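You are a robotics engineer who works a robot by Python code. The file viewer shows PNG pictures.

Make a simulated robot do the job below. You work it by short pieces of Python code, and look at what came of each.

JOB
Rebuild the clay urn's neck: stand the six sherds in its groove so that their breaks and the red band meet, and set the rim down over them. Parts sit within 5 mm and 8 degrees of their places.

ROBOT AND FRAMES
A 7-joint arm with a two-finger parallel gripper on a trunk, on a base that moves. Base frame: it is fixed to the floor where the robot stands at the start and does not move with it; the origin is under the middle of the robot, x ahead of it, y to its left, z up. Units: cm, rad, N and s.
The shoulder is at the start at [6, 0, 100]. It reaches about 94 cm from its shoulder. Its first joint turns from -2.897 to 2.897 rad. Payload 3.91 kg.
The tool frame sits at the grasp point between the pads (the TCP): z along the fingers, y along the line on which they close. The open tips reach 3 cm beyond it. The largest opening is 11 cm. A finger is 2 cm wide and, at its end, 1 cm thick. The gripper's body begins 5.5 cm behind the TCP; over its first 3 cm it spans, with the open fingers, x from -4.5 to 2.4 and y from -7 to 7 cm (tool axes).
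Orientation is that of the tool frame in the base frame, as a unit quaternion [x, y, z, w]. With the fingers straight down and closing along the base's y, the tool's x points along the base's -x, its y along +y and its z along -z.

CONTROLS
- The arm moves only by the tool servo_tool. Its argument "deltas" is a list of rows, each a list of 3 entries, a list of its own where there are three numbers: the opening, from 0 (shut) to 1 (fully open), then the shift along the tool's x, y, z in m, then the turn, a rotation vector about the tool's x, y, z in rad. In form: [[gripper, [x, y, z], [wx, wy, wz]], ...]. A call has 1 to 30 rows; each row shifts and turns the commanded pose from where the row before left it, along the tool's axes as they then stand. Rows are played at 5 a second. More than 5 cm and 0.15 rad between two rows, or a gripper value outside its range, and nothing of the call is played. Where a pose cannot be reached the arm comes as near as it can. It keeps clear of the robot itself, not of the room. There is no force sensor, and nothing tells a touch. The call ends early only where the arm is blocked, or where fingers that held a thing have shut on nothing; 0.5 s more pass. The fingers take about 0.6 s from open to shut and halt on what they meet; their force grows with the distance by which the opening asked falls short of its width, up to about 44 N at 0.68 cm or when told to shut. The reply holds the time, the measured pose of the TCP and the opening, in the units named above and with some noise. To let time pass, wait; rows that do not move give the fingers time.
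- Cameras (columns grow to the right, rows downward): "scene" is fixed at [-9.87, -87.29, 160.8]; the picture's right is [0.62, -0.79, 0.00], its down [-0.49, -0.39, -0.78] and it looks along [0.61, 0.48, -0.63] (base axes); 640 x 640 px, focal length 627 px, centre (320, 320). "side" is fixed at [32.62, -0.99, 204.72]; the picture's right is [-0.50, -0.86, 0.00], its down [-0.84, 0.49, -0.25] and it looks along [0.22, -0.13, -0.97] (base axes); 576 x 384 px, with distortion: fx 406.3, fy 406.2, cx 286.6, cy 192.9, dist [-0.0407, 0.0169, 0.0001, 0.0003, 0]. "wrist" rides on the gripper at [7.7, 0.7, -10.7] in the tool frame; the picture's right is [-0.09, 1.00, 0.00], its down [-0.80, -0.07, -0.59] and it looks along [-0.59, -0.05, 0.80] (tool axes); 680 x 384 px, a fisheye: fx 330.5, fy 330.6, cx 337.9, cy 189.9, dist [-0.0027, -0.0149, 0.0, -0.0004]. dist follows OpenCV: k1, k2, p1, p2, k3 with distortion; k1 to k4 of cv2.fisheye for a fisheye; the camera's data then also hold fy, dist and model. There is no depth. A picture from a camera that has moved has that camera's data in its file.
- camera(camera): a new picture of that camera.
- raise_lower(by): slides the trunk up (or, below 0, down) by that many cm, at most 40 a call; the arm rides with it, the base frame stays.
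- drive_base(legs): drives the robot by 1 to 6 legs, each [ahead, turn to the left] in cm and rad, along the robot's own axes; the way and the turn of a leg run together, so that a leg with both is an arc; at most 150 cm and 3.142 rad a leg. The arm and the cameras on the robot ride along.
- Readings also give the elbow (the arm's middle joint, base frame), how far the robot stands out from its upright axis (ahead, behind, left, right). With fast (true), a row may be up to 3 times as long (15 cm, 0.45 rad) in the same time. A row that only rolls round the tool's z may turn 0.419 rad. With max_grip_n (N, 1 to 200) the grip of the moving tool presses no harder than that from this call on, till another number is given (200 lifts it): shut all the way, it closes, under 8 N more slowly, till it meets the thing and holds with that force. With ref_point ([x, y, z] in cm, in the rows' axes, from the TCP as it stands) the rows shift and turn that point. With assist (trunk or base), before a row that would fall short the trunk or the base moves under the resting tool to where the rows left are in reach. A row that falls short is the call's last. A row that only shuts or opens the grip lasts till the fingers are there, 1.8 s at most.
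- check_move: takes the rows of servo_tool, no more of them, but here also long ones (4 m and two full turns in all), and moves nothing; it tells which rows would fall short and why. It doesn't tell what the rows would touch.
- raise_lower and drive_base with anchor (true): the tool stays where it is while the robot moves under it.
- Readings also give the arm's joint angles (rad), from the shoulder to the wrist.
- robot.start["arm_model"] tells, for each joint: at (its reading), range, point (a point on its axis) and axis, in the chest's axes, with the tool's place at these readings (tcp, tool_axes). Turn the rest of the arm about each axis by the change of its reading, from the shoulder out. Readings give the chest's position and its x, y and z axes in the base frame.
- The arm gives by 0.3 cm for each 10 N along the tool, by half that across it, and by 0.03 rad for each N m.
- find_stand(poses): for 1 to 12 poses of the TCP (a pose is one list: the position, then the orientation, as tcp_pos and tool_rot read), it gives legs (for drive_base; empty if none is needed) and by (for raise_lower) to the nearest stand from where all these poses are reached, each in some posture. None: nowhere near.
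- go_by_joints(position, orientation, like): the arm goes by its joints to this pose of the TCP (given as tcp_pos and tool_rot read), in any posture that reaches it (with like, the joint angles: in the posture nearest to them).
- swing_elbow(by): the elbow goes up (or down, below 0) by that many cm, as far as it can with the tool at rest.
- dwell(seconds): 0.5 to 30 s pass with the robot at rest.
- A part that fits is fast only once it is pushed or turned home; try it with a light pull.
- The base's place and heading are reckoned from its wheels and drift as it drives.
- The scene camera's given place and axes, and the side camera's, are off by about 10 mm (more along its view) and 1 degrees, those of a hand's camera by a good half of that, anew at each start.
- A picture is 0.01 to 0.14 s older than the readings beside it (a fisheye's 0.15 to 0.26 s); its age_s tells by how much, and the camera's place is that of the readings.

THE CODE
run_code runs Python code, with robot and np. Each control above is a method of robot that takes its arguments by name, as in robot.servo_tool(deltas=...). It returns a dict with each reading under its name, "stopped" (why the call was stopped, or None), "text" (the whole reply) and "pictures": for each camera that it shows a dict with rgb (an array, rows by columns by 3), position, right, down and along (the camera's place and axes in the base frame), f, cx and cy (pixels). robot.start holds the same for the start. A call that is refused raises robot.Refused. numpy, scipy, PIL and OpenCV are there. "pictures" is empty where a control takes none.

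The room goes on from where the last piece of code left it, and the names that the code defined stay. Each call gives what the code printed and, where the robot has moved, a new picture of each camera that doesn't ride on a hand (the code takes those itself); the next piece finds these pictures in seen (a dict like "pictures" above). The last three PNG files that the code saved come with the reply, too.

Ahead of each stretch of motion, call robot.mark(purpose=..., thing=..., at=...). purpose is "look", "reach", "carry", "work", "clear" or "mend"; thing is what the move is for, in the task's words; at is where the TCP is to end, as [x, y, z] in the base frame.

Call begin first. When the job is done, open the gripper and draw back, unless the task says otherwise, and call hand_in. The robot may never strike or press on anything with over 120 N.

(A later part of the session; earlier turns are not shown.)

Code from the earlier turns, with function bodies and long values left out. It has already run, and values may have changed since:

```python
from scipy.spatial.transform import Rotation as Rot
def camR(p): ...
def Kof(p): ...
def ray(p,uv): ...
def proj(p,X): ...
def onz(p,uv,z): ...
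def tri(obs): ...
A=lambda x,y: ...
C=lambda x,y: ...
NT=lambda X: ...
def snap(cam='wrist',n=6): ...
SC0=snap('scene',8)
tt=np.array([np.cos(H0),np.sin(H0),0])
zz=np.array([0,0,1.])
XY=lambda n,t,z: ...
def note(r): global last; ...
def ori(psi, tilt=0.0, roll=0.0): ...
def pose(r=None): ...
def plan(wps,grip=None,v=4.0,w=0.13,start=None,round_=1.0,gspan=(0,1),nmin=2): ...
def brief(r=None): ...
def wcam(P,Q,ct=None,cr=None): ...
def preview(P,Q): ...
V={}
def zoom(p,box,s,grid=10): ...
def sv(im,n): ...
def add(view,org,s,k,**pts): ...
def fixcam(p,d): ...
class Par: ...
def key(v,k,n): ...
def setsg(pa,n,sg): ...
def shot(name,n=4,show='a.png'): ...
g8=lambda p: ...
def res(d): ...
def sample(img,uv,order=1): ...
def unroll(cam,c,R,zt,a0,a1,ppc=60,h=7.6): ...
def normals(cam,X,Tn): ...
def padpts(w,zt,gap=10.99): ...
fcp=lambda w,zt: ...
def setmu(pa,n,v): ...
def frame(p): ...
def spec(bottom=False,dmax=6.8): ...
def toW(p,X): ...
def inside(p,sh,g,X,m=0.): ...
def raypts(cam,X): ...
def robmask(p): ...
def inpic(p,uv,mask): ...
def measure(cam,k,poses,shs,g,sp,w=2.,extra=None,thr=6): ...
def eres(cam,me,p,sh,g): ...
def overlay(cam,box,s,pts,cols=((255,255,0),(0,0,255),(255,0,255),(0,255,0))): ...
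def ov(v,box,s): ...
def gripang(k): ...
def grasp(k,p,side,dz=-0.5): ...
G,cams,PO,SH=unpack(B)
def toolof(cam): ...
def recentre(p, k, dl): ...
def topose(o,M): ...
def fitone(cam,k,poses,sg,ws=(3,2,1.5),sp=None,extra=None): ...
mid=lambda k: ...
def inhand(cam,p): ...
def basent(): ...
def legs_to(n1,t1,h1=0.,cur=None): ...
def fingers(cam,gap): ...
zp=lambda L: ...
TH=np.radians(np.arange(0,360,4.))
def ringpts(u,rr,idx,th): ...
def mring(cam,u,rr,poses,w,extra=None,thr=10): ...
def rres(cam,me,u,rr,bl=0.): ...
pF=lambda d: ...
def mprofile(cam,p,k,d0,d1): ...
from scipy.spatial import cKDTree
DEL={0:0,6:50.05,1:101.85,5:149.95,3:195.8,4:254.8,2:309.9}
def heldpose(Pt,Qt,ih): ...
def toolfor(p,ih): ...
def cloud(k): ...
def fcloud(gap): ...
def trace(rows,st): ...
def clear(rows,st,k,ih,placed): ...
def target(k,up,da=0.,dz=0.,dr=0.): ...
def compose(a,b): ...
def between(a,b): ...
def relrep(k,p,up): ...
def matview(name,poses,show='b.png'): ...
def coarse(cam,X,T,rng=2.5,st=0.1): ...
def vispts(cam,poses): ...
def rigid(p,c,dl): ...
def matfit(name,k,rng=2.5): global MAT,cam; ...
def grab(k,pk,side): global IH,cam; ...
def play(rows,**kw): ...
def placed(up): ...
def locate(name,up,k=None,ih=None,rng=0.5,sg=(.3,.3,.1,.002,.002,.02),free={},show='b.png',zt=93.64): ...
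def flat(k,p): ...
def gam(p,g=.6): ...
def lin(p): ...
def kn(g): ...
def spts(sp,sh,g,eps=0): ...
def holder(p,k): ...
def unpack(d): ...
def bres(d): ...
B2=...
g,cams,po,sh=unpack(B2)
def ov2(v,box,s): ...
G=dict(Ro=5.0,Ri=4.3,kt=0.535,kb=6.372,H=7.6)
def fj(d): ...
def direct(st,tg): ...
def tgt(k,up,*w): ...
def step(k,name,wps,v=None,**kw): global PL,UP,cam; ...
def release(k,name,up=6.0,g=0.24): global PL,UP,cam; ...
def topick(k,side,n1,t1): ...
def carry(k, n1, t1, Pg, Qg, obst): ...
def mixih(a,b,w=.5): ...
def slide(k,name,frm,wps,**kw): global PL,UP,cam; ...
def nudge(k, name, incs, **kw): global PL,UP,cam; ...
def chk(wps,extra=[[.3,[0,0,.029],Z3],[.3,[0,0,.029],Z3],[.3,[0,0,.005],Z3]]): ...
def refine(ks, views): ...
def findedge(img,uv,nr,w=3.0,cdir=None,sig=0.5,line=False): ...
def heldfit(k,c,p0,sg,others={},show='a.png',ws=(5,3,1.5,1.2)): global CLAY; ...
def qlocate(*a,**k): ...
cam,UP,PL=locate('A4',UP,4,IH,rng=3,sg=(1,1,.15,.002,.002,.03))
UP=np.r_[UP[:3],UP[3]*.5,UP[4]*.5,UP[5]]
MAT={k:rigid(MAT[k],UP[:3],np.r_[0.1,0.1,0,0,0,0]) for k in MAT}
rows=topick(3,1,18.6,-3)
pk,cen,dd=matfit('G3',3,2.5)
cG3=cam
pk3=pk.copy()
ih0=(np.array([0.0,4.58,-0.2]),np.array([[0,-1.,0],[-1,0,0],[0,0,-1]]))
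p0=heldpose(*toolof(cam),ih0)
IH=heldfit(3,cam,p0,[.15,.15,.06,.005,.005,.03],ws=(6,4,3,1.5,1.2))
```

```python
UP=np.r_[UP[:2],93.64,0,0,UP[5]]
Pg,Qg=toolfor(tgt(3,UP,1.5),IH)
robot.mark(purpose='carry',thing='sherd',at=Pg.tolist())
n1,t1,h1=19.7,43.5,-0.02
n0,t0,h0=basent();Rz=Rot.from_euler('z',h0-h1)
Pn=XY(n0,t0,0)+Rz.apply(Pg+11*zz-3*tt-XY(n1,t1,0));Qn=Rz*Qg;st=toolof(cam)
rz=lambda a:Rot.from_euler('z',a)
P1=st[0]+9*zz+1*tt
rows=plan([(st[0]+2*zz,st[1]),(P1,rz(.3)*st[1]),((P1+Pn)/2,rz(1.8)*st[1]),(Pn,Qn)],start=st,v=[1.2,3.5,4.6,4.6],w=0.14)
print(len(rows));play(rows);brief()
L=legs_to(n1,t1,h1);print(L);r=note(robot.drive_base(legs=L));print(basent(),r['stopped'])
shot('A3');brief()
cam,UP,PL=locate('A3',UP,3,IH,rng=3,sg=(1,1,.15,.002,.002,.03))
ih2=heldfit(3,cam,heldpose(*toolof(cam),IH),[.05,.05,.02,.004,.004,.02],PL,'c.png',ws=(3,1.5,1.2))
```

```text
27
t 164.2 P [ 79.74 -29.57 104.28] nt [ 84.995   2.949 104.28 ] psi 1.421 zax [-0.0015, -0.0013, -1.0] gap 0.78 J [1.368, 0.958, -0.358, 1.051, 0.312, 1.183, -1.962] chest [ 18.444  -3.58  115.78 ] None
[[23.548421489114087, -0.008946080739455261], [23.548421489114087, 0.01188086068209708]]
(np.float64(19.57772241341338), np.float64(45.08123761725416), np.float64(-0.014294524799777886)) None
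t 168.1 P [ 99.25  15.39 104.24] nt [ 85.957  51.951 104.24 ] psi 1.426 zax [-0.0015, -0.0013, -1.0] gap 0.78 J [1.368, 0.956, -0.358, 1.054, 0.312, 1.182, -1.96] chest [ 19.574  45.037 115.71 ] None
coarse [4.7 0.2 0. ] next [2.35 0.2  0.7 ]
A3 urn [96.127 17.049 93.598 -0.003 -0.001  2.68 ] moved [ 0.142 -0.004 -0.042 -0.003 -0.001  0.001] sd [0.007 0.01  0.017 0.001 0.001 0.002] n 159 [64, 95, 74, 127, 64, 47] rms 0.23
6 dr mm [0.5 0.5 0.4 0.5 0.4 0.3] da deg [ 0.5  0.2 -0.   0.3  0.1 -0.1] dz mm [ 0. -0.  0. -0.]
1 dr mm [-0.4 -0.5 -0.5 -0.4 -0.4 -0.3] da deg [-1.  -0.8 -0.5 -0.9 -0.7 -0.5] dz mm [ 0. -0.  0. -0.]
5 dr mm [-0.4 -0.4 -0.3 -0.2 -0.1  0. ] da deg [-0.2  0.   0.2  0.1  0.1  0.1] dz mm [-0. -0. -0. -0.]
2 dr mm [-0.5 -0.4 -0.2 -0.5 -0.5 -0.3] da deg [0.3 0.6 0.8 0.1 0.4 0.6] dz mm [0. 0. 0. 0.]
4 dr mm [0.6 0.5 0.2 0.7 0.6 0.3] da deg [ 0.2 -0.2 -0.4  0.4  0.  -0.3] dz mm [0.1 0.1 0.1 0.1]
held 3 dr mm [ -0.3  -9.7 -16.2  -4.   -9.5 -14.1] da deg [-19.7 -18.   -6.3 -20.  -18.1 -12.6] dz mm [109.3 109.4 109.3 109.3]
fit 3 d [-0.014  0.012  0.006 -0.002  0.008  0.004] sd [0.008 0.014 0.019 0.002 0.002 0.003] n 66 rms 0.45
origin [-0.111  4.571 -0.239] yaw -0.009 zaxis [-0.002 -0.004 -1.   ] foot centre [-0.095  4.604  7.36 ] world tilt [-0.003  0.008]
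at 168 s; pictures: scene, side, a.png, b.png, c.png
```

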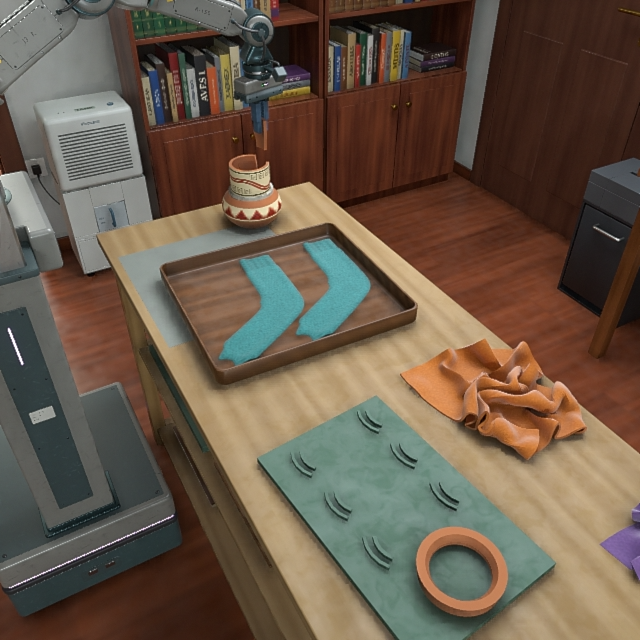

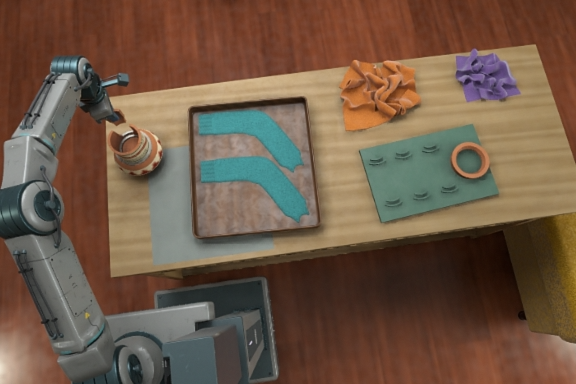

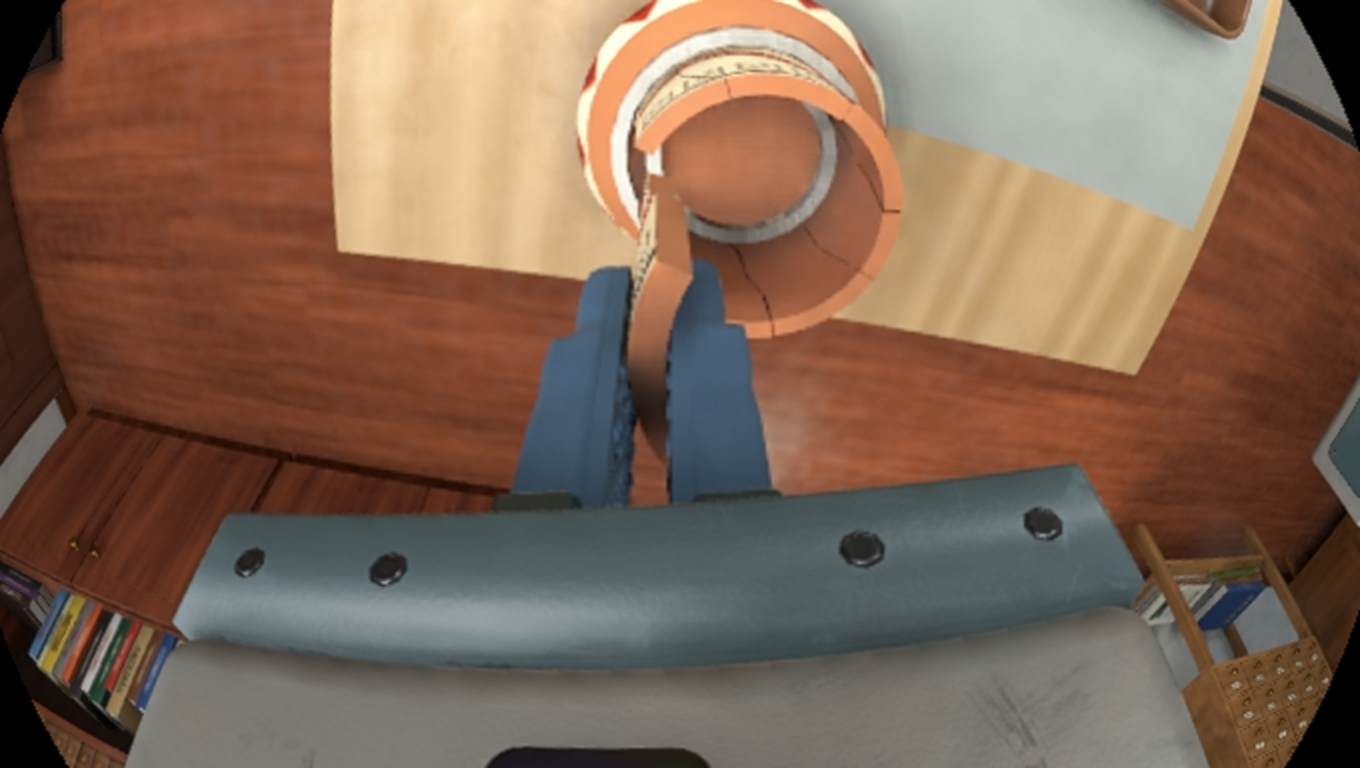

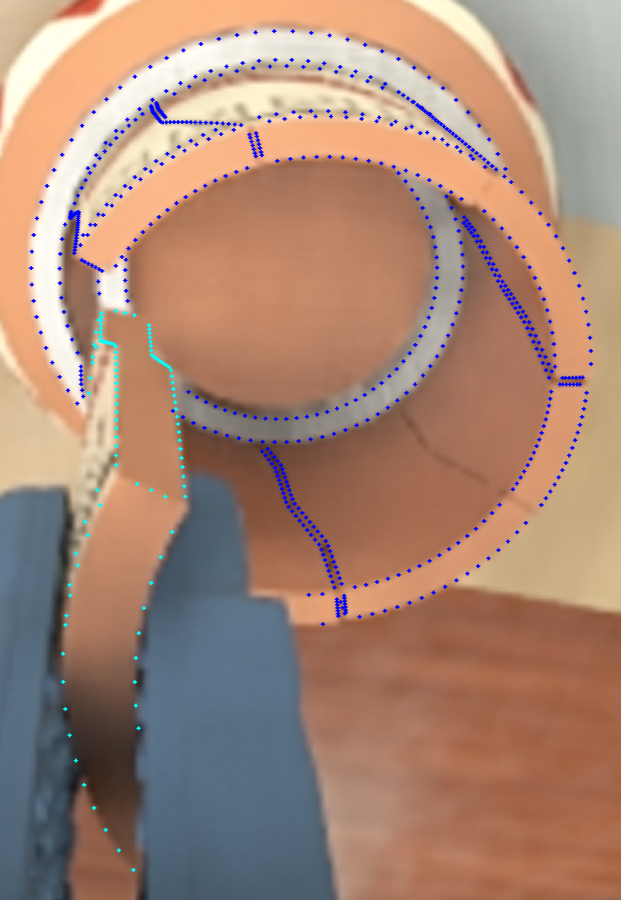

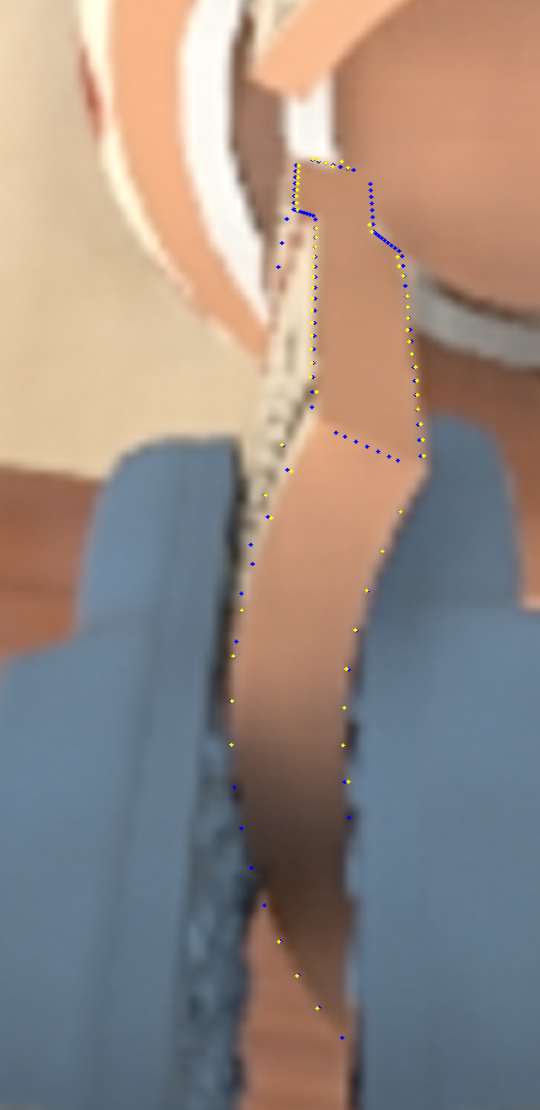

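```python
IH=mixih(IH,ih2,.7)
step(3,'B3',[(1.4,8.8,0.05),(1.4,4.2,0.05)],v=[1.8,1.6],show=None)
ih2=heldfit(3,cam,heldpose(*toolof(cam),IH),[.05,.05,.02,.004,.004,.02],PL,'c.png',ws=(2,1.5,1.2))
```

```text
clear [0.47 1.66]
t 170.2 P [100.73  16.66  97.58] nt [86.843 53.688 97.58 ] psi 1.422 zax [0.0069, -0.0019, -1.0] gap 0.78 J [1.361, 1.059, -0.328, 1.045, 0.328, 1.073, -1.941] chest [ 19.571  45.046 115.71 ] None
coarse [ 5.13  0.15 -0.05] next [ 1.97 -0.45  0.35]
B3 urn [96.257 17.035 93.631 -0.003 -0.001  2.68 ] moved [ 0.129 -0.014  0.033 -0.     0.     0.001] sd [0.007 0.008 0.01  0.001 0.001 0.002] n 125 [68, 64, 81, 128, 69, 51] rms 0.22
6 dr mm [0.6 0.5 0.4 0.6 0.4 0.3] da deg [ 0.5  0.2 -0.1  0.2  0.  -0.1] dz mm [ 0. -0.  0. -0.]
1 dr mm [-0.5 -0.5 -0.4 -0.3 -0.3 -0.2] da deg [-0.9 -0.7 -0.4 -0.9 -0.7 -0.5] dz mm [ 0.  -0.   0.  -0.1]
5 dr mm [-0.5 -0.5 -0.3 -0.1  0.   0.1] da deg [-0.3 -0.1  0.1  0.   0.   0. ] dz mm [-0.1 -0.  -0.  -0. ]
2 dr mm [-0.5 -0.4 -0.2 -0.5 -0.5 -0.3] da deg [0.2 0.5 0.6 0.1 0.3 0.5] dz mm [0. 0. 0. 0.]
4 dr mm [ 0.4  0.2 -0.1  0.6  0.4  0.2] da deg [ 0.2 -0.  -0.1  0.4  0.1 -0.1] dz mm [0.1 0.1 0.1 0.1]
held 3 dr mm [-0.7  0.3  1.2  0.   0.7  1.2] da deg [3.6 3.7 3.2 4.  3.9 3.5] dz mm [41.6 41.7 41.6 41.7]
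fit 3 d [-0.008 -0.025  0.012 -0.002  0.     0.001] sd [0.007 0.014 0.019 0.002 0.002 0.003] n 68 rms 0.52
origin [-0.09   4.577 -0.239] yaw -0.01 zaxis [-0.004 -0.002 -1.   ] foot centre [-0.062  4.594  7.361] world tilt [-0.005 -0.006]
at 170 s; pictures: scene, side, c.png
```

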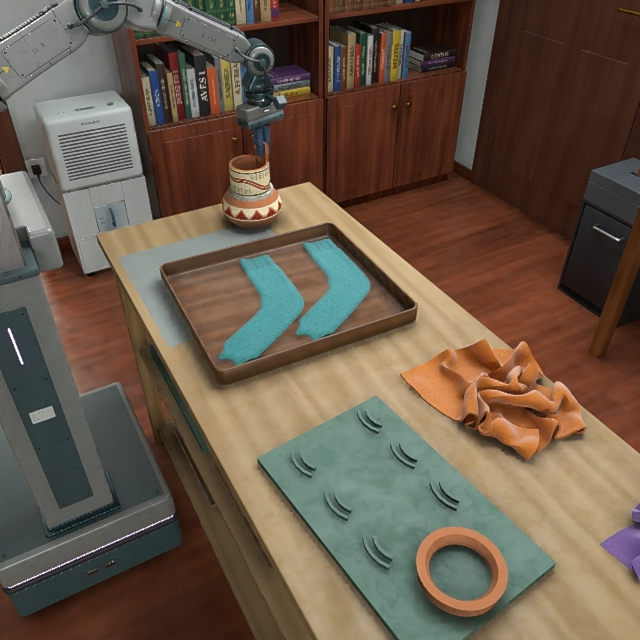

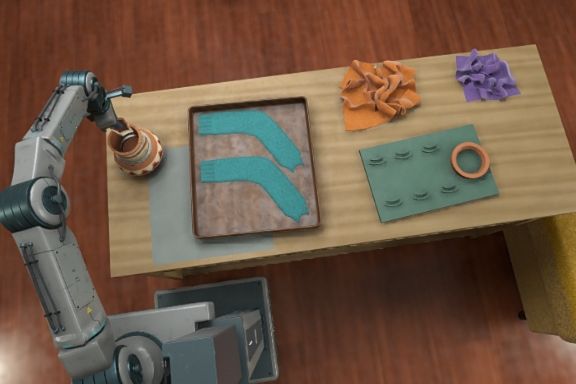

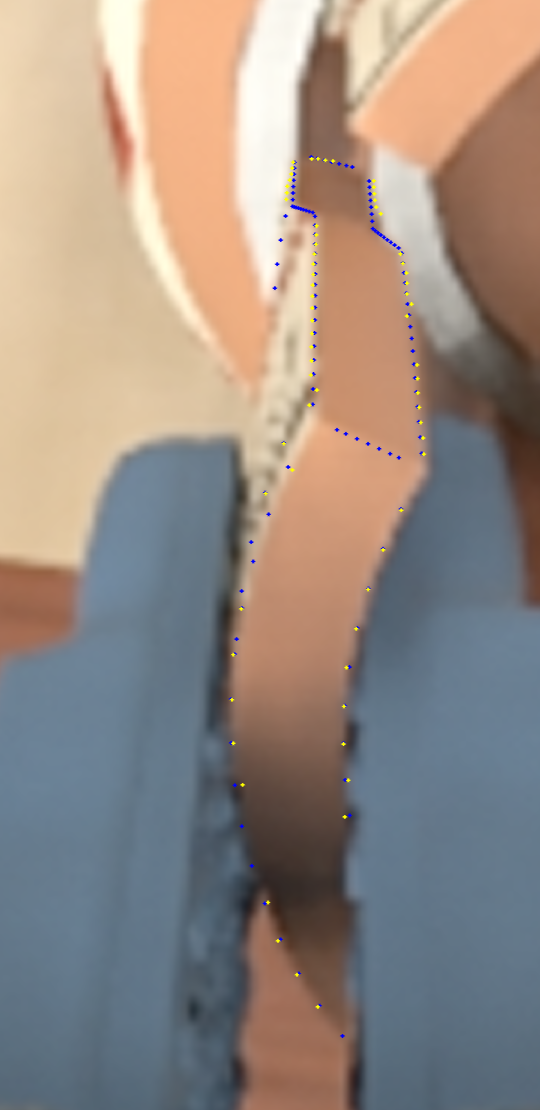

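```python
IH=mixih(IH,ih2,.3)
step(3,'C3',[(2.0,3.2,0.02),(1.5,1.08,0.0)],v=[1.0,0.9],show=None)
```

```text
clear [0.11 1.22]
t 172.1 P [100.69  16.27  94.58] nt [86.954 53.312 94.58 ] psi 1.424 zax [-0.003, -0.0026, -1.0] gap 0.78 J [1.372, 1.11, -0.319, 1.03, 0.328, 1.047, -1.944] chest [ 19.571  45.046 115.71 ] None
coarse [ 4.64 -0.3   0.05] next [ 1.77  0.15 -0.5 ]
C3 urn [95.975 17.068 93.696 -0.001  0.001  2.681] moved [-0.281  0.033  0.065  0.002  0.003  0.001] sd [0.008 0.008 0.008 0.001 0.001 0.002] n 117 [68, 64, 83, 130, 50, 30] rms 0.19
6 dr mm [0.6 0.5 0.4 0.6 0.5 0.3] da deg [ 0.4  0.1 -0.2  0.1 -0.1 -0.3] dz mm [0. 0. 0. 0.]
1 dr mm [-0.5 -0.6 -0.6 -0.4 -0.4 -0.3] da deg [-1.  -0.7 -0.4 -0.8 -0.6 -0.3] dz mm [-0. -0.  0. -0.]
5 dr mm [-0.6 -0.6 -0.5 -0.8 -0.7 -0.6] da deg [-0.5 -0.2  0.1 -0.3 -0.   0.2] dz mm [ 0. -0. -0. -0.]
2 dr mm [-0.5 -0.4 -0.2 -0.5 -0.5 -0.3] da deg [0.3 0.5 0.7 0.1 0.4 0.6] dz mm [0. 0. 0. 0.]
4 dr mm [0.5 0.4 0.1 0.6 0.5 0.3] da deg [ 0.2 -0.  -0.2  0.4  0.1 -0.1] dz mm [0.1 0.1 0.1 0.1]
held 3 dr mm [ 0.5 -0.3 -1.1 -0.1 -0.7 -1.2] da deg [-0.2 -0.3  0.2 -0.6 -0.4 -0.1] dz mm [11.7 11.7 11.7 11.6]
at 172 s; pictures: scene, side
```

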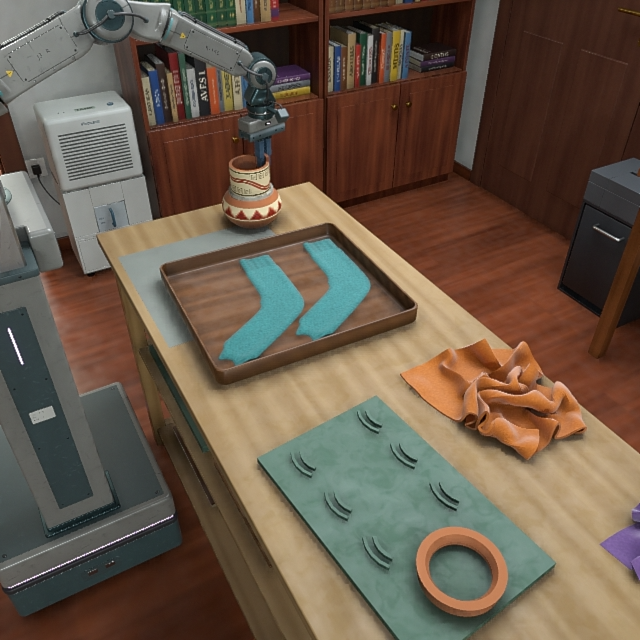

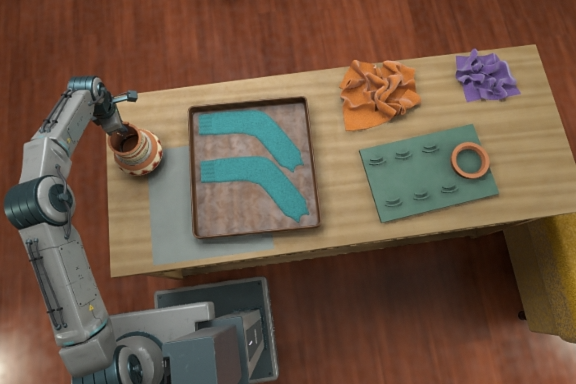

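```python
def nudge(k,name,incs,**kw):
    # shifts in mm: along the groove (ccw), outward, up; optional yaw (rad, ccw)
    global cam,UP,PL
    a=UP[5]+np.radians(DEL[k])+SH[k][:,-1].mean();er=np.array([np.cos(a),np.sin(a),0]);et=np.cross(zz,er);st=P,Q=toolof(cam);tg=[]
    for i in incs:
        P=P+(i[0]*et+i[1]*er+i[2]*zz)/10;Q=Rot.from_euler('z',i[3] if len(i)>3 else 0)*Q;tg.append((P,Q))
    play(direct(st,tg));shot(name,show=None);brief();cam,UP,PL=locate(name,UP,k,IH,**kw)
nudge(3,'D3',[(0,0.1,-1.5,-0.022),(0,0.0,-1.3,-0.009)],show=None)
```

```text
t 173.4 P [100.63  16.27  94.17] nt [86.899 53.289 94.17 ] psi 1.394 zax [-0.0028, 0.0002, -1.0] gap 0.78 J [1.37, 1.117, -0.323, 1.026, 0.335, 1.047, -1.915] chest [ 19.571  45.046 115.71 ] None
coarse [ 4.59  0.2  -0.05] next [ 1.71 -0.35  0.4 ]
D3 urn [96.156 17.034 93.62  -0.001  0.002  2.679] moved [ 0.18  -0.035 -0.075 -0.     0.    -0.002] sd [0.007 0.008 0.008 0.001 0.001 0.002] n 117 [68, 65, 89, 128, 43, 28] rms 0.18
6 dr mm [0.6 0.5 0.3 0.6 0.5 0.2] da deg [ 0.4  0.  -0.2  0.1 -0.1 -0.3] dz mm [0. 0. 0. 0.]
1 dr mm [-0.5 -0.6 -0.6 -0.3 -0.4 -0.3] da deg [-0.8 -0.5 -0.2 -0.6 -0.4 -0.2] dz mm [-0.  -0.  -0.  -0.1]
5 dr mm [-0.6 -0.6 -0.5 -0.8 -0.8 -0.7] da deg [-0.4 -0.2  0.1 -0.3  0.   0.3] dz mm [ 0. -0. -0. -0.]
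2 dr mm [-0.4 -0.3 -0.2 -0.5 -0.4 -0.3] da deg [0.2 0.4 0.6 0.1 0.3 0.5] dz mm [0. 0. 0. 0.]
4 dr mm [0.5 0.4 0.1 0.6 0.5 0.3] da deg [ 0.3 -0.  -0.2  0.5  0.1 -0.1] dz mm [0.1 0.1 0.1 0.1]
held 3 dr mm [ 0.2  0.1 -0.1 -0.2 -0.3 -0.4] da deg [-0.4 -0.5 -0.5 -0.7 -0.6 -0.4] dz mm [8.9 8.9 8.9 8.9]
at 173 s; pictures: scene, side
```

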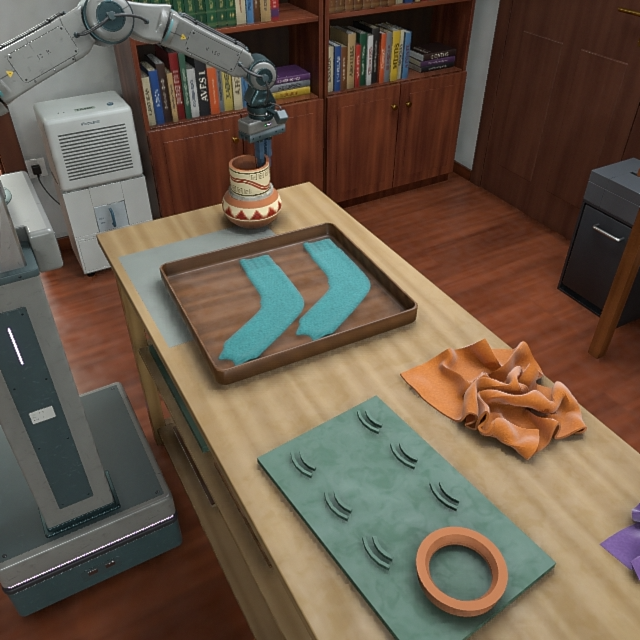

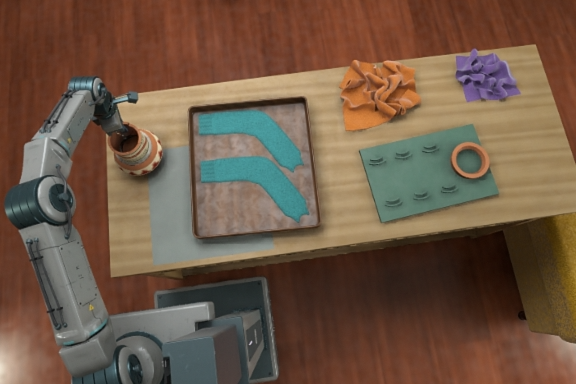

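```python
nudge(3,'E3',[(0,0,-2.0),(0.1,-0.1,-2.3)],show=None)
```

```text
t 174.6 P [100.61  16.44  93.79] nt [86.816 53.439 93.79 ] psi 1.394 zax [-0.0028, 0.0002, -1.0] gap 0.78 J [1.37, 1.122, -0.321, 1.03, 0.335, 1.038, -1.915] chest [ 19.58  45.05 115.71] None
coarse [4.37 0.05 0.1 ] next [ 1.7  0.5 -0.5]
E3 urn [96.213 17.12  93.68  -0.001 -0.     2.679] moved [ 0.058  0.086  0.06  -0.    -0.002 -0.   ] sd [0.007 0.008 0.007 0.001 0.001 0.002] n 110 [65, 65, 90, 127, 57, 26] rms 0.22
6 dr mm [0.6 0.5 0.3 0.6 0.4 0.2] da deg [ 0.3  0.  -0.2  0.1 -0.1 -0.3] dz mm [0. 0. 0. 0.]
1 dr mm [-0.5 -0.6 -0.5 -0.4 -0.4 -0.2] da deg [-0.8 -0.5 -0.2 -0.6 -0.4 -0.2] dz mm [-0. -0. -0. -0.]
5 dr mm [-0.6 -0.6 -0.4 -0.7 -0.6 -0.5] da deg [-0.4 -0.2  0.1 -0.2  0.1  0.3] dz mm [-0. -0. -0.  0.]
2 dr mm [-0.6 -0.4 -0.2 -0.7 -0.6 -0.4] da deg [0.4 0.6 0.8 0.2 0.5 0.8] dz mm [0. 0. 0. 0.]
4 dr mm [0.5 0.4 0.1 0.6 0.5 0.3] da deg [ 0.3 -0.  -0.2  0.5  0.1 -0.1] dz mm [0.1 0.1 0.1 0.1]
held 3 dr mm [-0.5 -0.3  0.  -0.8 -0.7 -0.6] da deg [ 0.1  0.4  0.5 -0.1  0.3  0.6] dz mm [4.4 4.4 4.4 4.3]
at 175 s; pictures: scene, side
```

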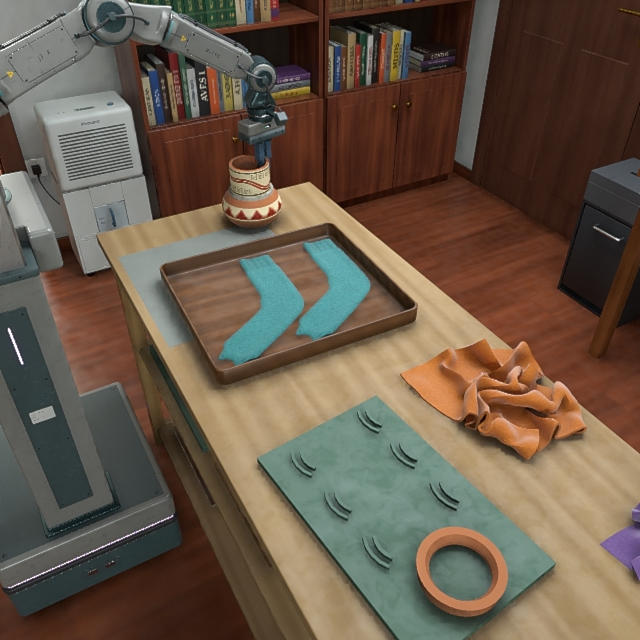

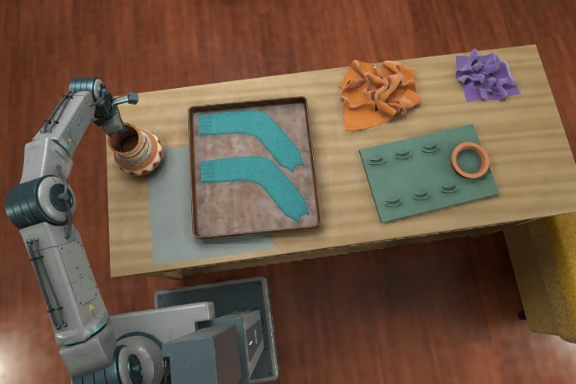

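```python
nudge(3,'F3',[(0,0.1,-3.0),(0,0.1,-1.8)])
```

```text
t 175.9 P [100.74  16.32  93.31] nt [86.982 53.377 93.31 ] psi 1.394 zax [-0.0028, 0.0002, -1.0] gap 0.78 J [1.372, 1.133, -0.319, 1.021, 0.335, 1.037, -1.913] chest [ 19.548  45.048 115.72 ] None
coarse [ 4.2  -0.05 -0.  ] next [ 1.6 -0.5  0.5]
F3 urn [96.145 17.131 93.581 -0.001  0.001  2.68 ] moved [-0.069  0.011 -0.099  0.     0.002  0.001] sd [0.008 0.008 0.007 0.001 0.001 0.002] n 108 [68, 64, 83, 128, 43, 24] rms 0.20
6 dr mm [0.6 0.5 0.3 0.5 0.4 0.3] da deg [ 0.4  0.1 -0.1  0.2 -0.  -0.2] dz mm [-0.  0.  0.  0.]
1 dr mm [-0.5 -0.6 -0.5 -0.4 -0.4 -0.3] da deg [-0.9 -0.6 -0.3 -0.7 -0.5 -0.2] dz mm [-0. -0. -0. -0.]
5 dr mm [-0.6 -0.6 -0.5 -0.8 -0.8 -0.6] da deg [-0.4 -0.1  0.1 -0.3  0.   0.3] dz mm [ 0. -0. -0. -0.]
2 dr mm [-0.5 -0.4 -0.2 -0.6 -0.5 -0.3] da deg [0.3 0.5 0.7 0.2 0.5 0.7] dz mm [0.  0.1 0.  0. ]
4 dr mm [0.5 0.4 0.1 0.6 0.5 0.3] da deg [ 0.3 -0.  -0.2  0.5  0.1 -0.2] dz mm [0.1 0.1 0.1 0.1]
held 3 dr mm [ 0.1  0.5  0.8 -0.1  0.1  0.3] da deg [0.8 0.6 0.2 0.6 0.6 0.5] dz mm [0.1 0.1 0.1 0. ]
at 176 s; pictures: scene, side, b.png
```

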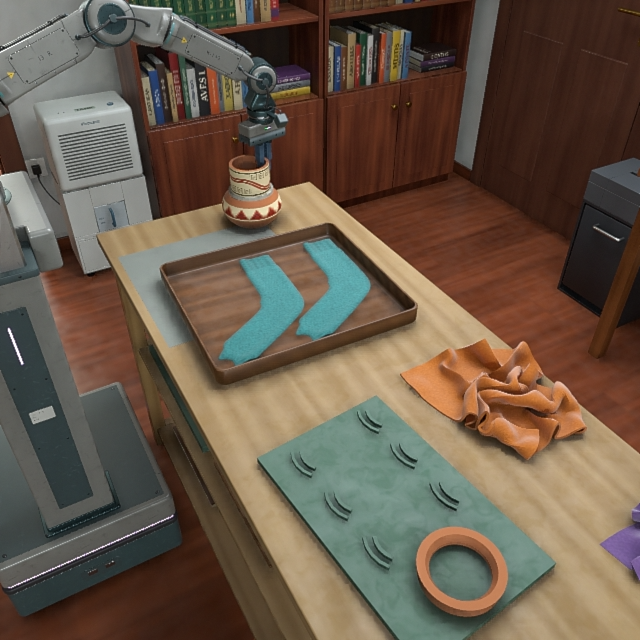

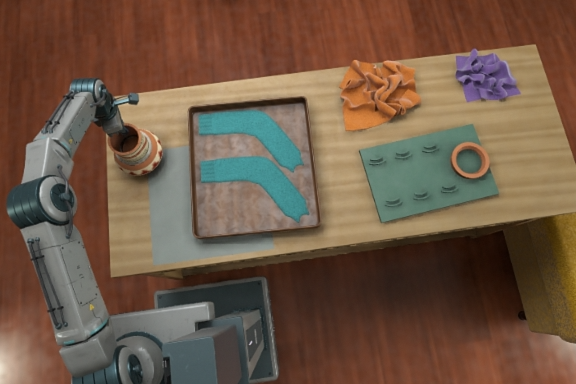

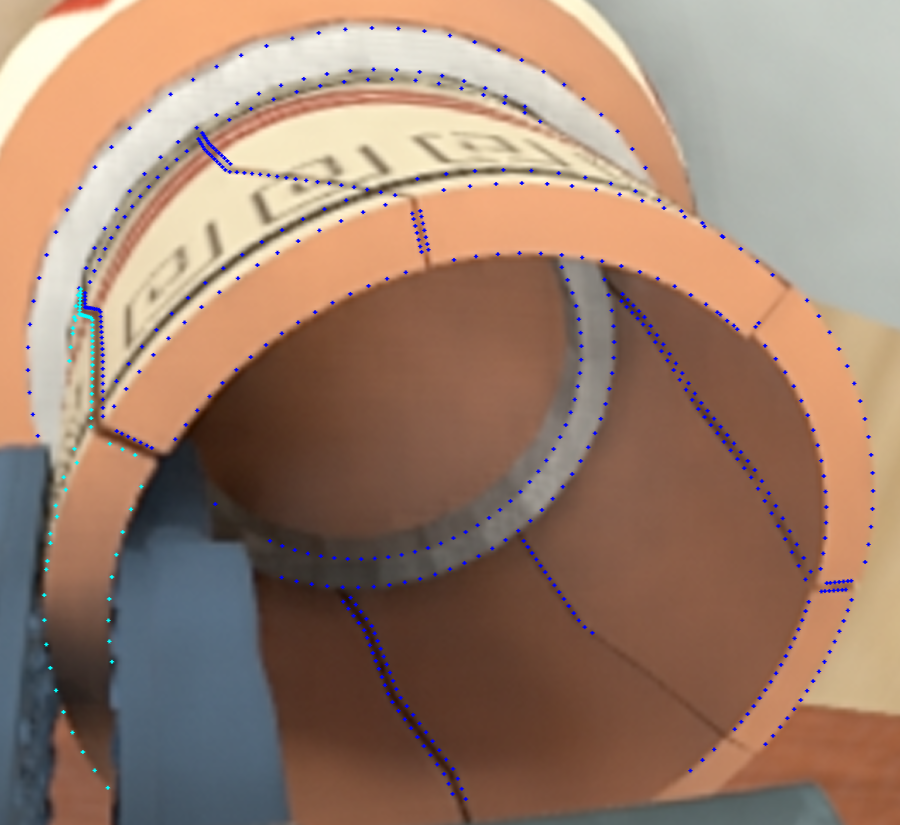

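```python
release(3,'R3',up=7.0)
sv(np.vstack([np.hstack([zoom(gam(V['G3']),(350,110,510,250),5),zoom(gam(V['L2']),(95,60,255,200),5)]),np.hstack([zoom(gam(V['L4']),(0,0,160,140),5),zoom(gam(SC0),(405,520,519.3,620),7)[:700,:800]])]),'a.png')
```

```text
t 178.0 P [100.74  16.22 100.02] nt [ 87.02   53.284 100.02 ] psi 1.387 zax [-0.0041, 0.0018, -1.0] gap 2.65 J [1.37, 1.038, -0.328, 1.011, 0.311, 1.14, -1.892] chest [ 19.571  45.046 115.71 ] None
coarse [ 5.15 -0.   -0.1 ] next [ 1.97 -0.5   0.5 ]
R3 urn [96.114 17.108 93.545 -0.004 -0.001  2.68 ] moved [-0.03  -0.023 -0.036 -0.003 -0.002  0.001] sd [0.007 0.008 0.013 0.001 0.001 0.002] n 133 [72, 68, 75, 123, 68, 64, 91] rms 0.22
6 dr mm [0.6 0.5 0.3 0.6 0.5 0.3] da deg [ 0.5  0.2 -0.   0.3  0.1 -0.1] dz mm [-0. -0. -0. -0.]
1 dr mm [-0.5 -0.5 -0.5 -0.4 -0.4 -0.3] da deg [-0.8 -0.5 -0.2 -0.7 -0.4 -0.2] dz mm [-0. -0. -0. -0.]
5 dr mm [-0.6 -0.5 -0.3 -0.1  0.   0.2] da deg [-0.4 -0.2  0.  -0.  -0.  -0.1] dz mm [-0.1 -0.  -0.  -0. ]
2 dr mm [-0.4 -0.3 -0.2 -0.5 -0.4 -0.3] da deg [0.4 0.6 0.7 0.2 0.4 0.6] dz mm [0. 0. 0. 0.]
4 dr mm [0.6 0.5 0.2 0.7 0.6 0.4] da deg [ 0.3 -0.1 -0.3  0.4  0.  -0.3] dz mm [0.1 0.  0.1 0. ]
3 dr mm [-0.2  0.4  0.8  0.   0.4  0.6] da deg [0.5 0.4 0.  0.4 0.4 0.2] dz mm [-0.  -0.1 -0.  -0.1]
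at 178 s; pictures: scene, side, b.png, a.png
```

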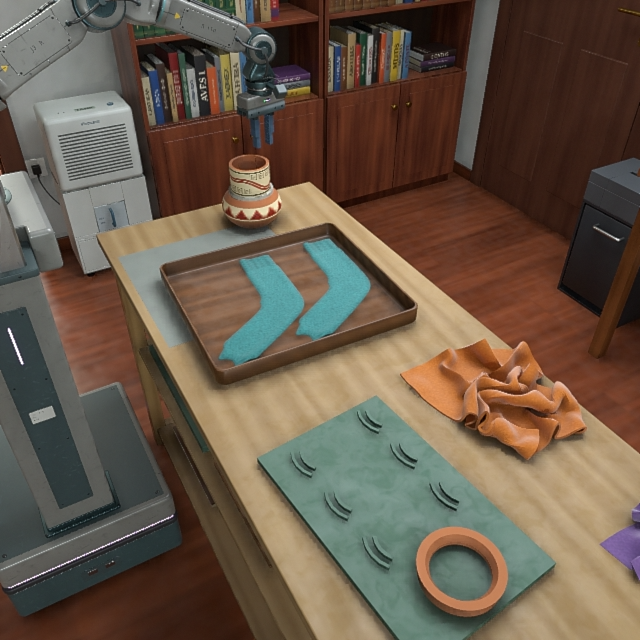

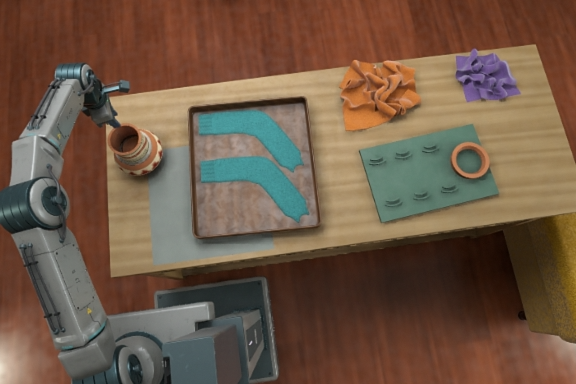

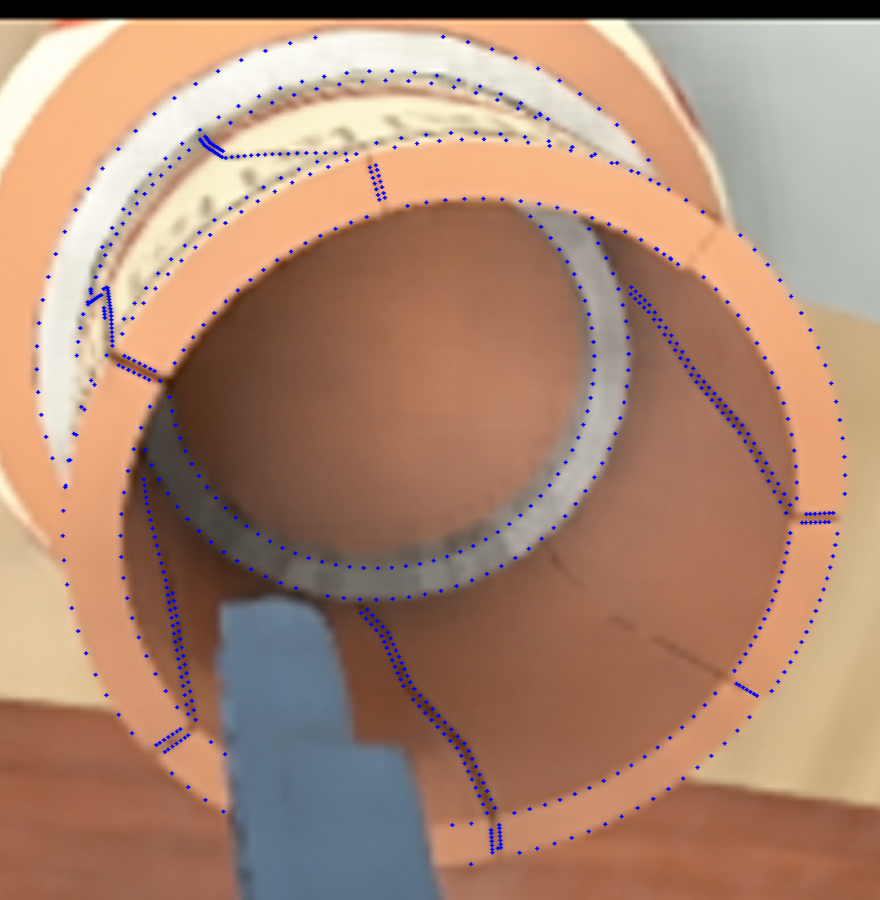

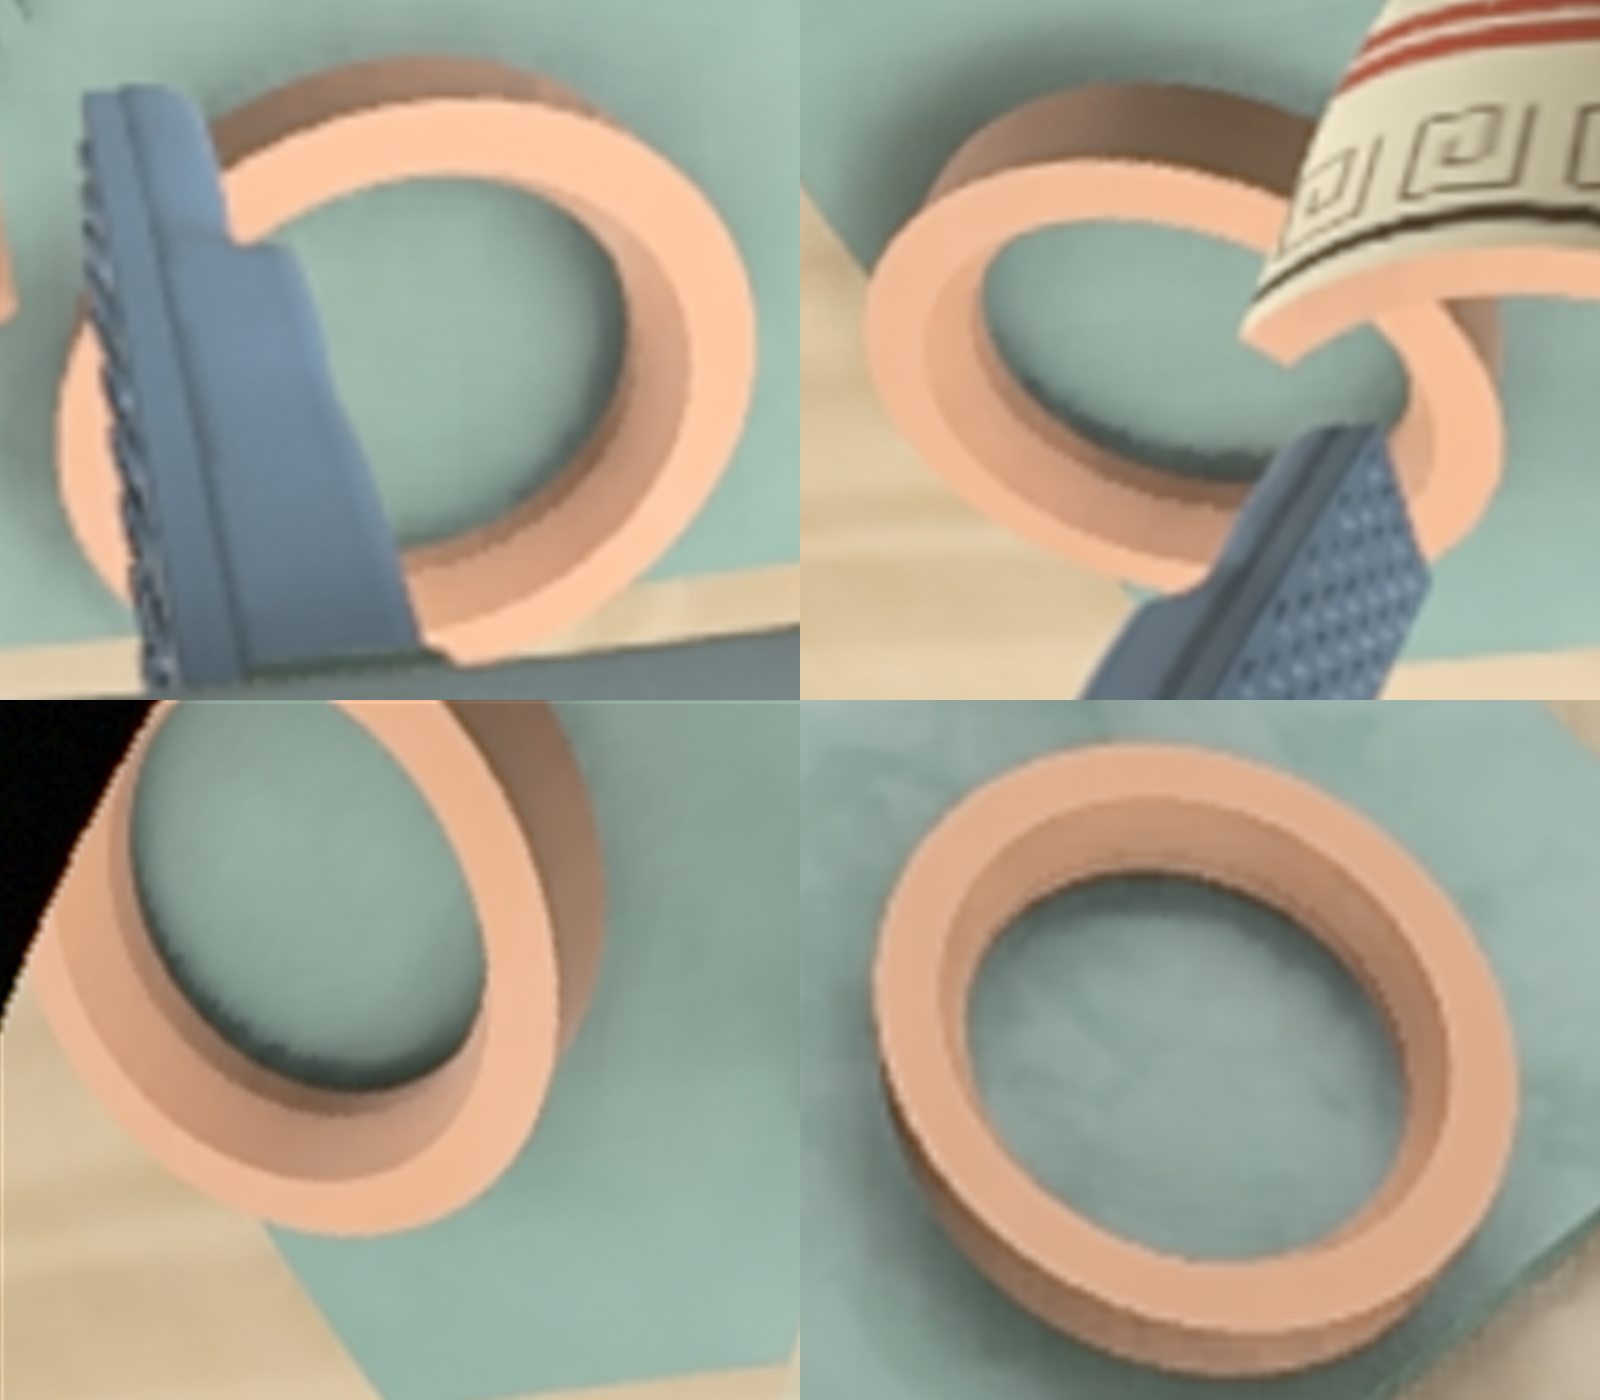

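```python
# G3 camera into the first frame, by way of sherd 3
def movecam(c,pa_,pb_):
    oa,Ma=frame(pa_);ob,Mb=frame(pb_);M=Mb@Ma.T;q=dict(c);q['position']=ob+M@(c['position']-oa)
    for n in('right','down','along'): q[n]=M@c[n]
    return q
rc={'G3':movecam(cG3,pk3,po[3]),'L2':cams['L2'],'L4':cams['L4'],'sc':cams['sc']}
Z=lambda org,s,off,L:(np.array(L,float)-off)/s+org
RP={'G3':dict(to=[(450,98),(650,145),(755,330),(690,520),(55,450),(300,132)],ti=[(450,175),(600,215),(692,360),(600,525),(450,596),(300,208)],bo=[(430,56),(300,80),(540,76)],lo=[(628,330),(560,470),(450,535)]),
 'L2':dict(to=[(1100,158),(950,185),(864,320),(950,490),(1100,572),(1504,440)],ti=[(1100,217),(970,245),(923,340),(1030,485),(1180,543),(1436,430)],bo=[(1170,81),(1030,110),(1280,102)],lo=[(982,310),(1060,420),(1200,480),(1411,380)],mid=[(1040,435),(1120,483),(1220,508)]),
 'L4':dict(to=[(430,710),(520,850),(558,1000),(490,1180),(350,1237),(150,1160)],ti=[(400,765),(465,880),(487,1010),(440,1140),(340,1181),(150,1085)],bo=[(545,730),(606,890),(592,980)],lo=[(131,830),(180,980),(350,1090),(450,1060)],mid=[(110,860),(180,1025),(330,1112)]),
 'sc':dict(to=[(1140,740),(950,815),(872,990),(1000,1225),(1240,1332),(1519,1090),(1400,850)],ti=[(1150,795),(1000,850),(938,990),(1040,1185),(1230,1263),(1452,1075),(1350,880)],bo=[(1230,1378),(1050,1325),(950,1235)],lo=[(1150,870),(1020,915),(967,1020),(1300,915),(1407,1100)])}
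ORG={'G3':((350,110),5,(0,0)),'L2':((95,60),5,(800,0)),'L4':((0,0),5,(0,700)),'sc':((405,520),7,(800,700))}
zm=B2['zt'][0]-7.6
q=Par();q.add('c',[39.5,-74.5]);q.add('to',[6.3,82.5]);q.add('ti',[5.0]);q.add('bo',[6.0,zm],[9,.03]);q.add('lo',[4.3,80]);q.add('mid',[81])
def f(d):
    pr={'to':d['to'],'ti':(d['ti'][0],d['to'][1]),'bo':d['bo'],'lo':d['lo'],'mid':(d['lo'][0],d['mid'][0])}
    return np.concatenate([(np.linalg.norm(onz(rc[v],Z(*ORG[v],L),pr[n][1])[:,:2]-d['c'],axis=1)-pr[n][0])/.05 for v in RP for n,L in RP[v].items()])
dR=q.solve(f);print(zm,dR,q.sd,np.std(f(dR))*.05,NT(np.r_[dR['c'],0]))
```

```text
79.08391658048401 {'c': array([ 38.363, -74.665]), 'to': array([ 6.105, 81.271]), 'ti': array([4.827]), 'bo': array([ 5.765, 79.08 ]), 'lo': array([ 4.221, 79.668]), 'mid': array([80.275])} {'c': array([0.012, 0.016]), 'to': array([0.013, 0.019]), 'ti': array([0.015]), 'bo': array([0.026, 0.029]), 'lo': array([0.028, 0.039]), 'mid': array([0.034])} 0.1515480016754513 [[ 63.857 -54.486   0.   ]]
at 178 s; pictures: none, as the robot has not moved
```

```python
pr_=lambda d:{'to':d['to'],'ti':(d['ti'][0],d['to'][1]),'bo':d['bo'],'lo':d['lo'],'mid':(d['lo'][0],d['mid'][0])}
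for v in RP: print(v,{n:(np.linalg.norm(onz(rc[v],Z(*ORG[v],L),pr_(dR)[n][1])[:,:2]-dR['c'],axis=1)-pr_(dR)[n][0]).round(2).tolist() for n,L in RP[v].items()})
# rim frame: origin at its foot; parameters: r_to, r_ti, r_bo, r_in, h, z_mid, z_lo
def rimc(m): return np.array([(m[0],m[4]),(m[1],m[4]),(m[2],0),(m[3],m[5]),(m[3],m[6])])
def rimpts(p,m,idx,th): c=rimc(m);return toW(p,np.c_[c[idx,0]*np.cos(th),c[idx,0]*np.sin(th),c[idx,1]])
def inrim(p,m,X,mg=0.):
    o,M=frame(p);Y=(X-o)@M;r=np.hypot(Y[...,0],Y[...,1]);z=Y[...,2]
    ri=np.where(z<m[6]-mg,5.2,np.interp(z,[m[5],m[4]],[m[3],m[1]]))
    return (z>-mg)&(z<m[4]+mg)&(r>ri-mg)&(r<np.interp(z,[0,m[4]],[m[2],m[0]])+mg)
def mrim(cam,p,m,w,extra=None,thr=3):
    idx=np.repeat(np.arange(5),len(TH));th=np.tile(TH,5);X=rimpts(p,m,idx,th);uv,nr=normals(cam,X,(rimpts(p,m,idx,th+.002)-X)*100)
    ok=inpic(cam,uv,cam['mask'])&~inrim(p,m,raypts(cam,X),-.004).any(1)
    if extra: ok&=~extra(X[:,None]+np.linspace(0,1,200)[None,:,None]*(cam['position']-X)[:,None]).any(1)
    vis=ok.copy();t=[cKDTree(proj(cam,rimpts(p,m,np.full(((idx==i)&vis).sum()*5,i),(th[(idx==i)&vis][:,None]+np.linspace(-.03,.03,5)).ravel()))) if ((idx==i)&vis).any() else None for i in range(5)]
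    for i in range(5):
        if t[i] is not None: ok&=(idx==i)|(t[i].query(uv)[0]>2.8)
    off,mm,_,_=findedge(cam['img'],uv,nr,w);ok&=(mm>thr)&(np.abs(off)<=w+.3)
    return dict(idx=idx[ok],th=th[ok],q=(uv+off[:,None]*nr)[ok],nr=nr[ok],all=uv[vis])
def rimres(cam,me,p,m): return ((proj(cam,rimpts(p,m,me['idx'],me['th']))-me['q'])*me['nr']).sum(1)
rc.update(L1=cams['L1'],G6=cams['G6'])
for v in rc: rc[v]=dict(rc[v]);rc[v]['mask']=robmask(V[v])
occ=lambda X:np.any([inside(po[j],SH[j],G,X,.15) for j in(3,6,2)],0)
q=Par();q.add('c',dR['c']);q.add('m',[6.1,4.83,5.77,4.22,2.19,1.19,0.59])
for v in rc: q.add(v,np.zeros(3),[.1,.1,.03])
d=q.d(np.array(q.x));pv=lambda d,v:np.r_[np.r_[d['c'],zm]+d[v],0,0,0]
for w in(2.5,1.5,1.2):
    MR={v:mrim(rc[v],pv(d,v),d['m'],w,occ) for v in rc}
    f=lambda d:np.concatenate([rimres(rc[v],MR[v],pv(d,v),d['m']) for v in rc])/.4
    d=q.solve(f,loss='cauchy')
print(d,q.sd['m'],np.median(np.abs(f(d)))*.6);RM=d['m'].copy();RC0=d['c'].copy();dRim=d
print('wall lean',np.degrees(np.arctan2(RM[0]-RM[2],RM[4])))
sv(np.hstack([overlay(rc['G3'],(350,110,510,250),5,[MR['G3']['all']],[(0,0,255)]),overlay(rc['L4'],(0,0,160,140),5,[MR['L4']['all']],[(0,0,255)])]),'a.png')
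```

```text
G3 {'to': [0.0, 0.05, -0.0, -0.01, 0.02, 0.0], 'ti': [-0.02, -0.06, 0.07, -0.37, -0.77, 0.09], 'bo': [0.0, -0.02, -0.0], 'lo': [0.05, -0.01, -0.09]}
L2 {'to': [0.0, 0.09, -0.03, 0.07, 0.01, -0.0], 'ti': [0.03, 0.21, 0.05, -0.49, -0.61, 0.07], 'bo': [0.01, -0.16, 0.05], 'lo': [0.06, -0.01, 0.08, -0.05], 'mid': [-0.02, 0.03, 0.09]}
L4 {'to': [-0.26, -0.17, -0.03, -0.07, 0.04, 0.15], 'ti': [-0.01, -0.02, -0.02, 0.08, 0.04, -0.31], 'bo': [-0.31, 0.02, -0.07], 'lo': [-0.0, -0.16, -0.02, 0.02], 'mid': [0.01, -0.17, -0.03]}
sc {'to': [0.08, -0.05, 0.05, -0.18, -0.02, 0.04, -0.05], 'ti': [0.09, 0.05, 0.06, -0.06, -0.04, 0.07, -0.07], 'bo': [0.09, 0.07, 0.02], 'lo': [0.01, -0.03, -0.06, 0.17, 0.11]}
{'c': array([ 38.367, -74.674]), 'm': array([6.066, 4.875, 5.774, 4.288, 2.199, 1.208, 0.615]), 'G3': array([ 0.005,  0.014, -0.014]), 'L2': array([ 0.02 , -0.022, -0.013]), 'L4': array([-0.013,  0.004, -0.005]), 'sc': array([-0.007,  0.015,  0.013]), 'L1': array([ 0.011, -0.032, -0.015]), 'G6': array([-0.016,  0.022,  0.006])} [0.005 0.004 0.011 0.009 0.014 0.016 0.016] 0.16118969292281715
wall lean 7.560703586818498
at 178 s; pictures: a.png
```

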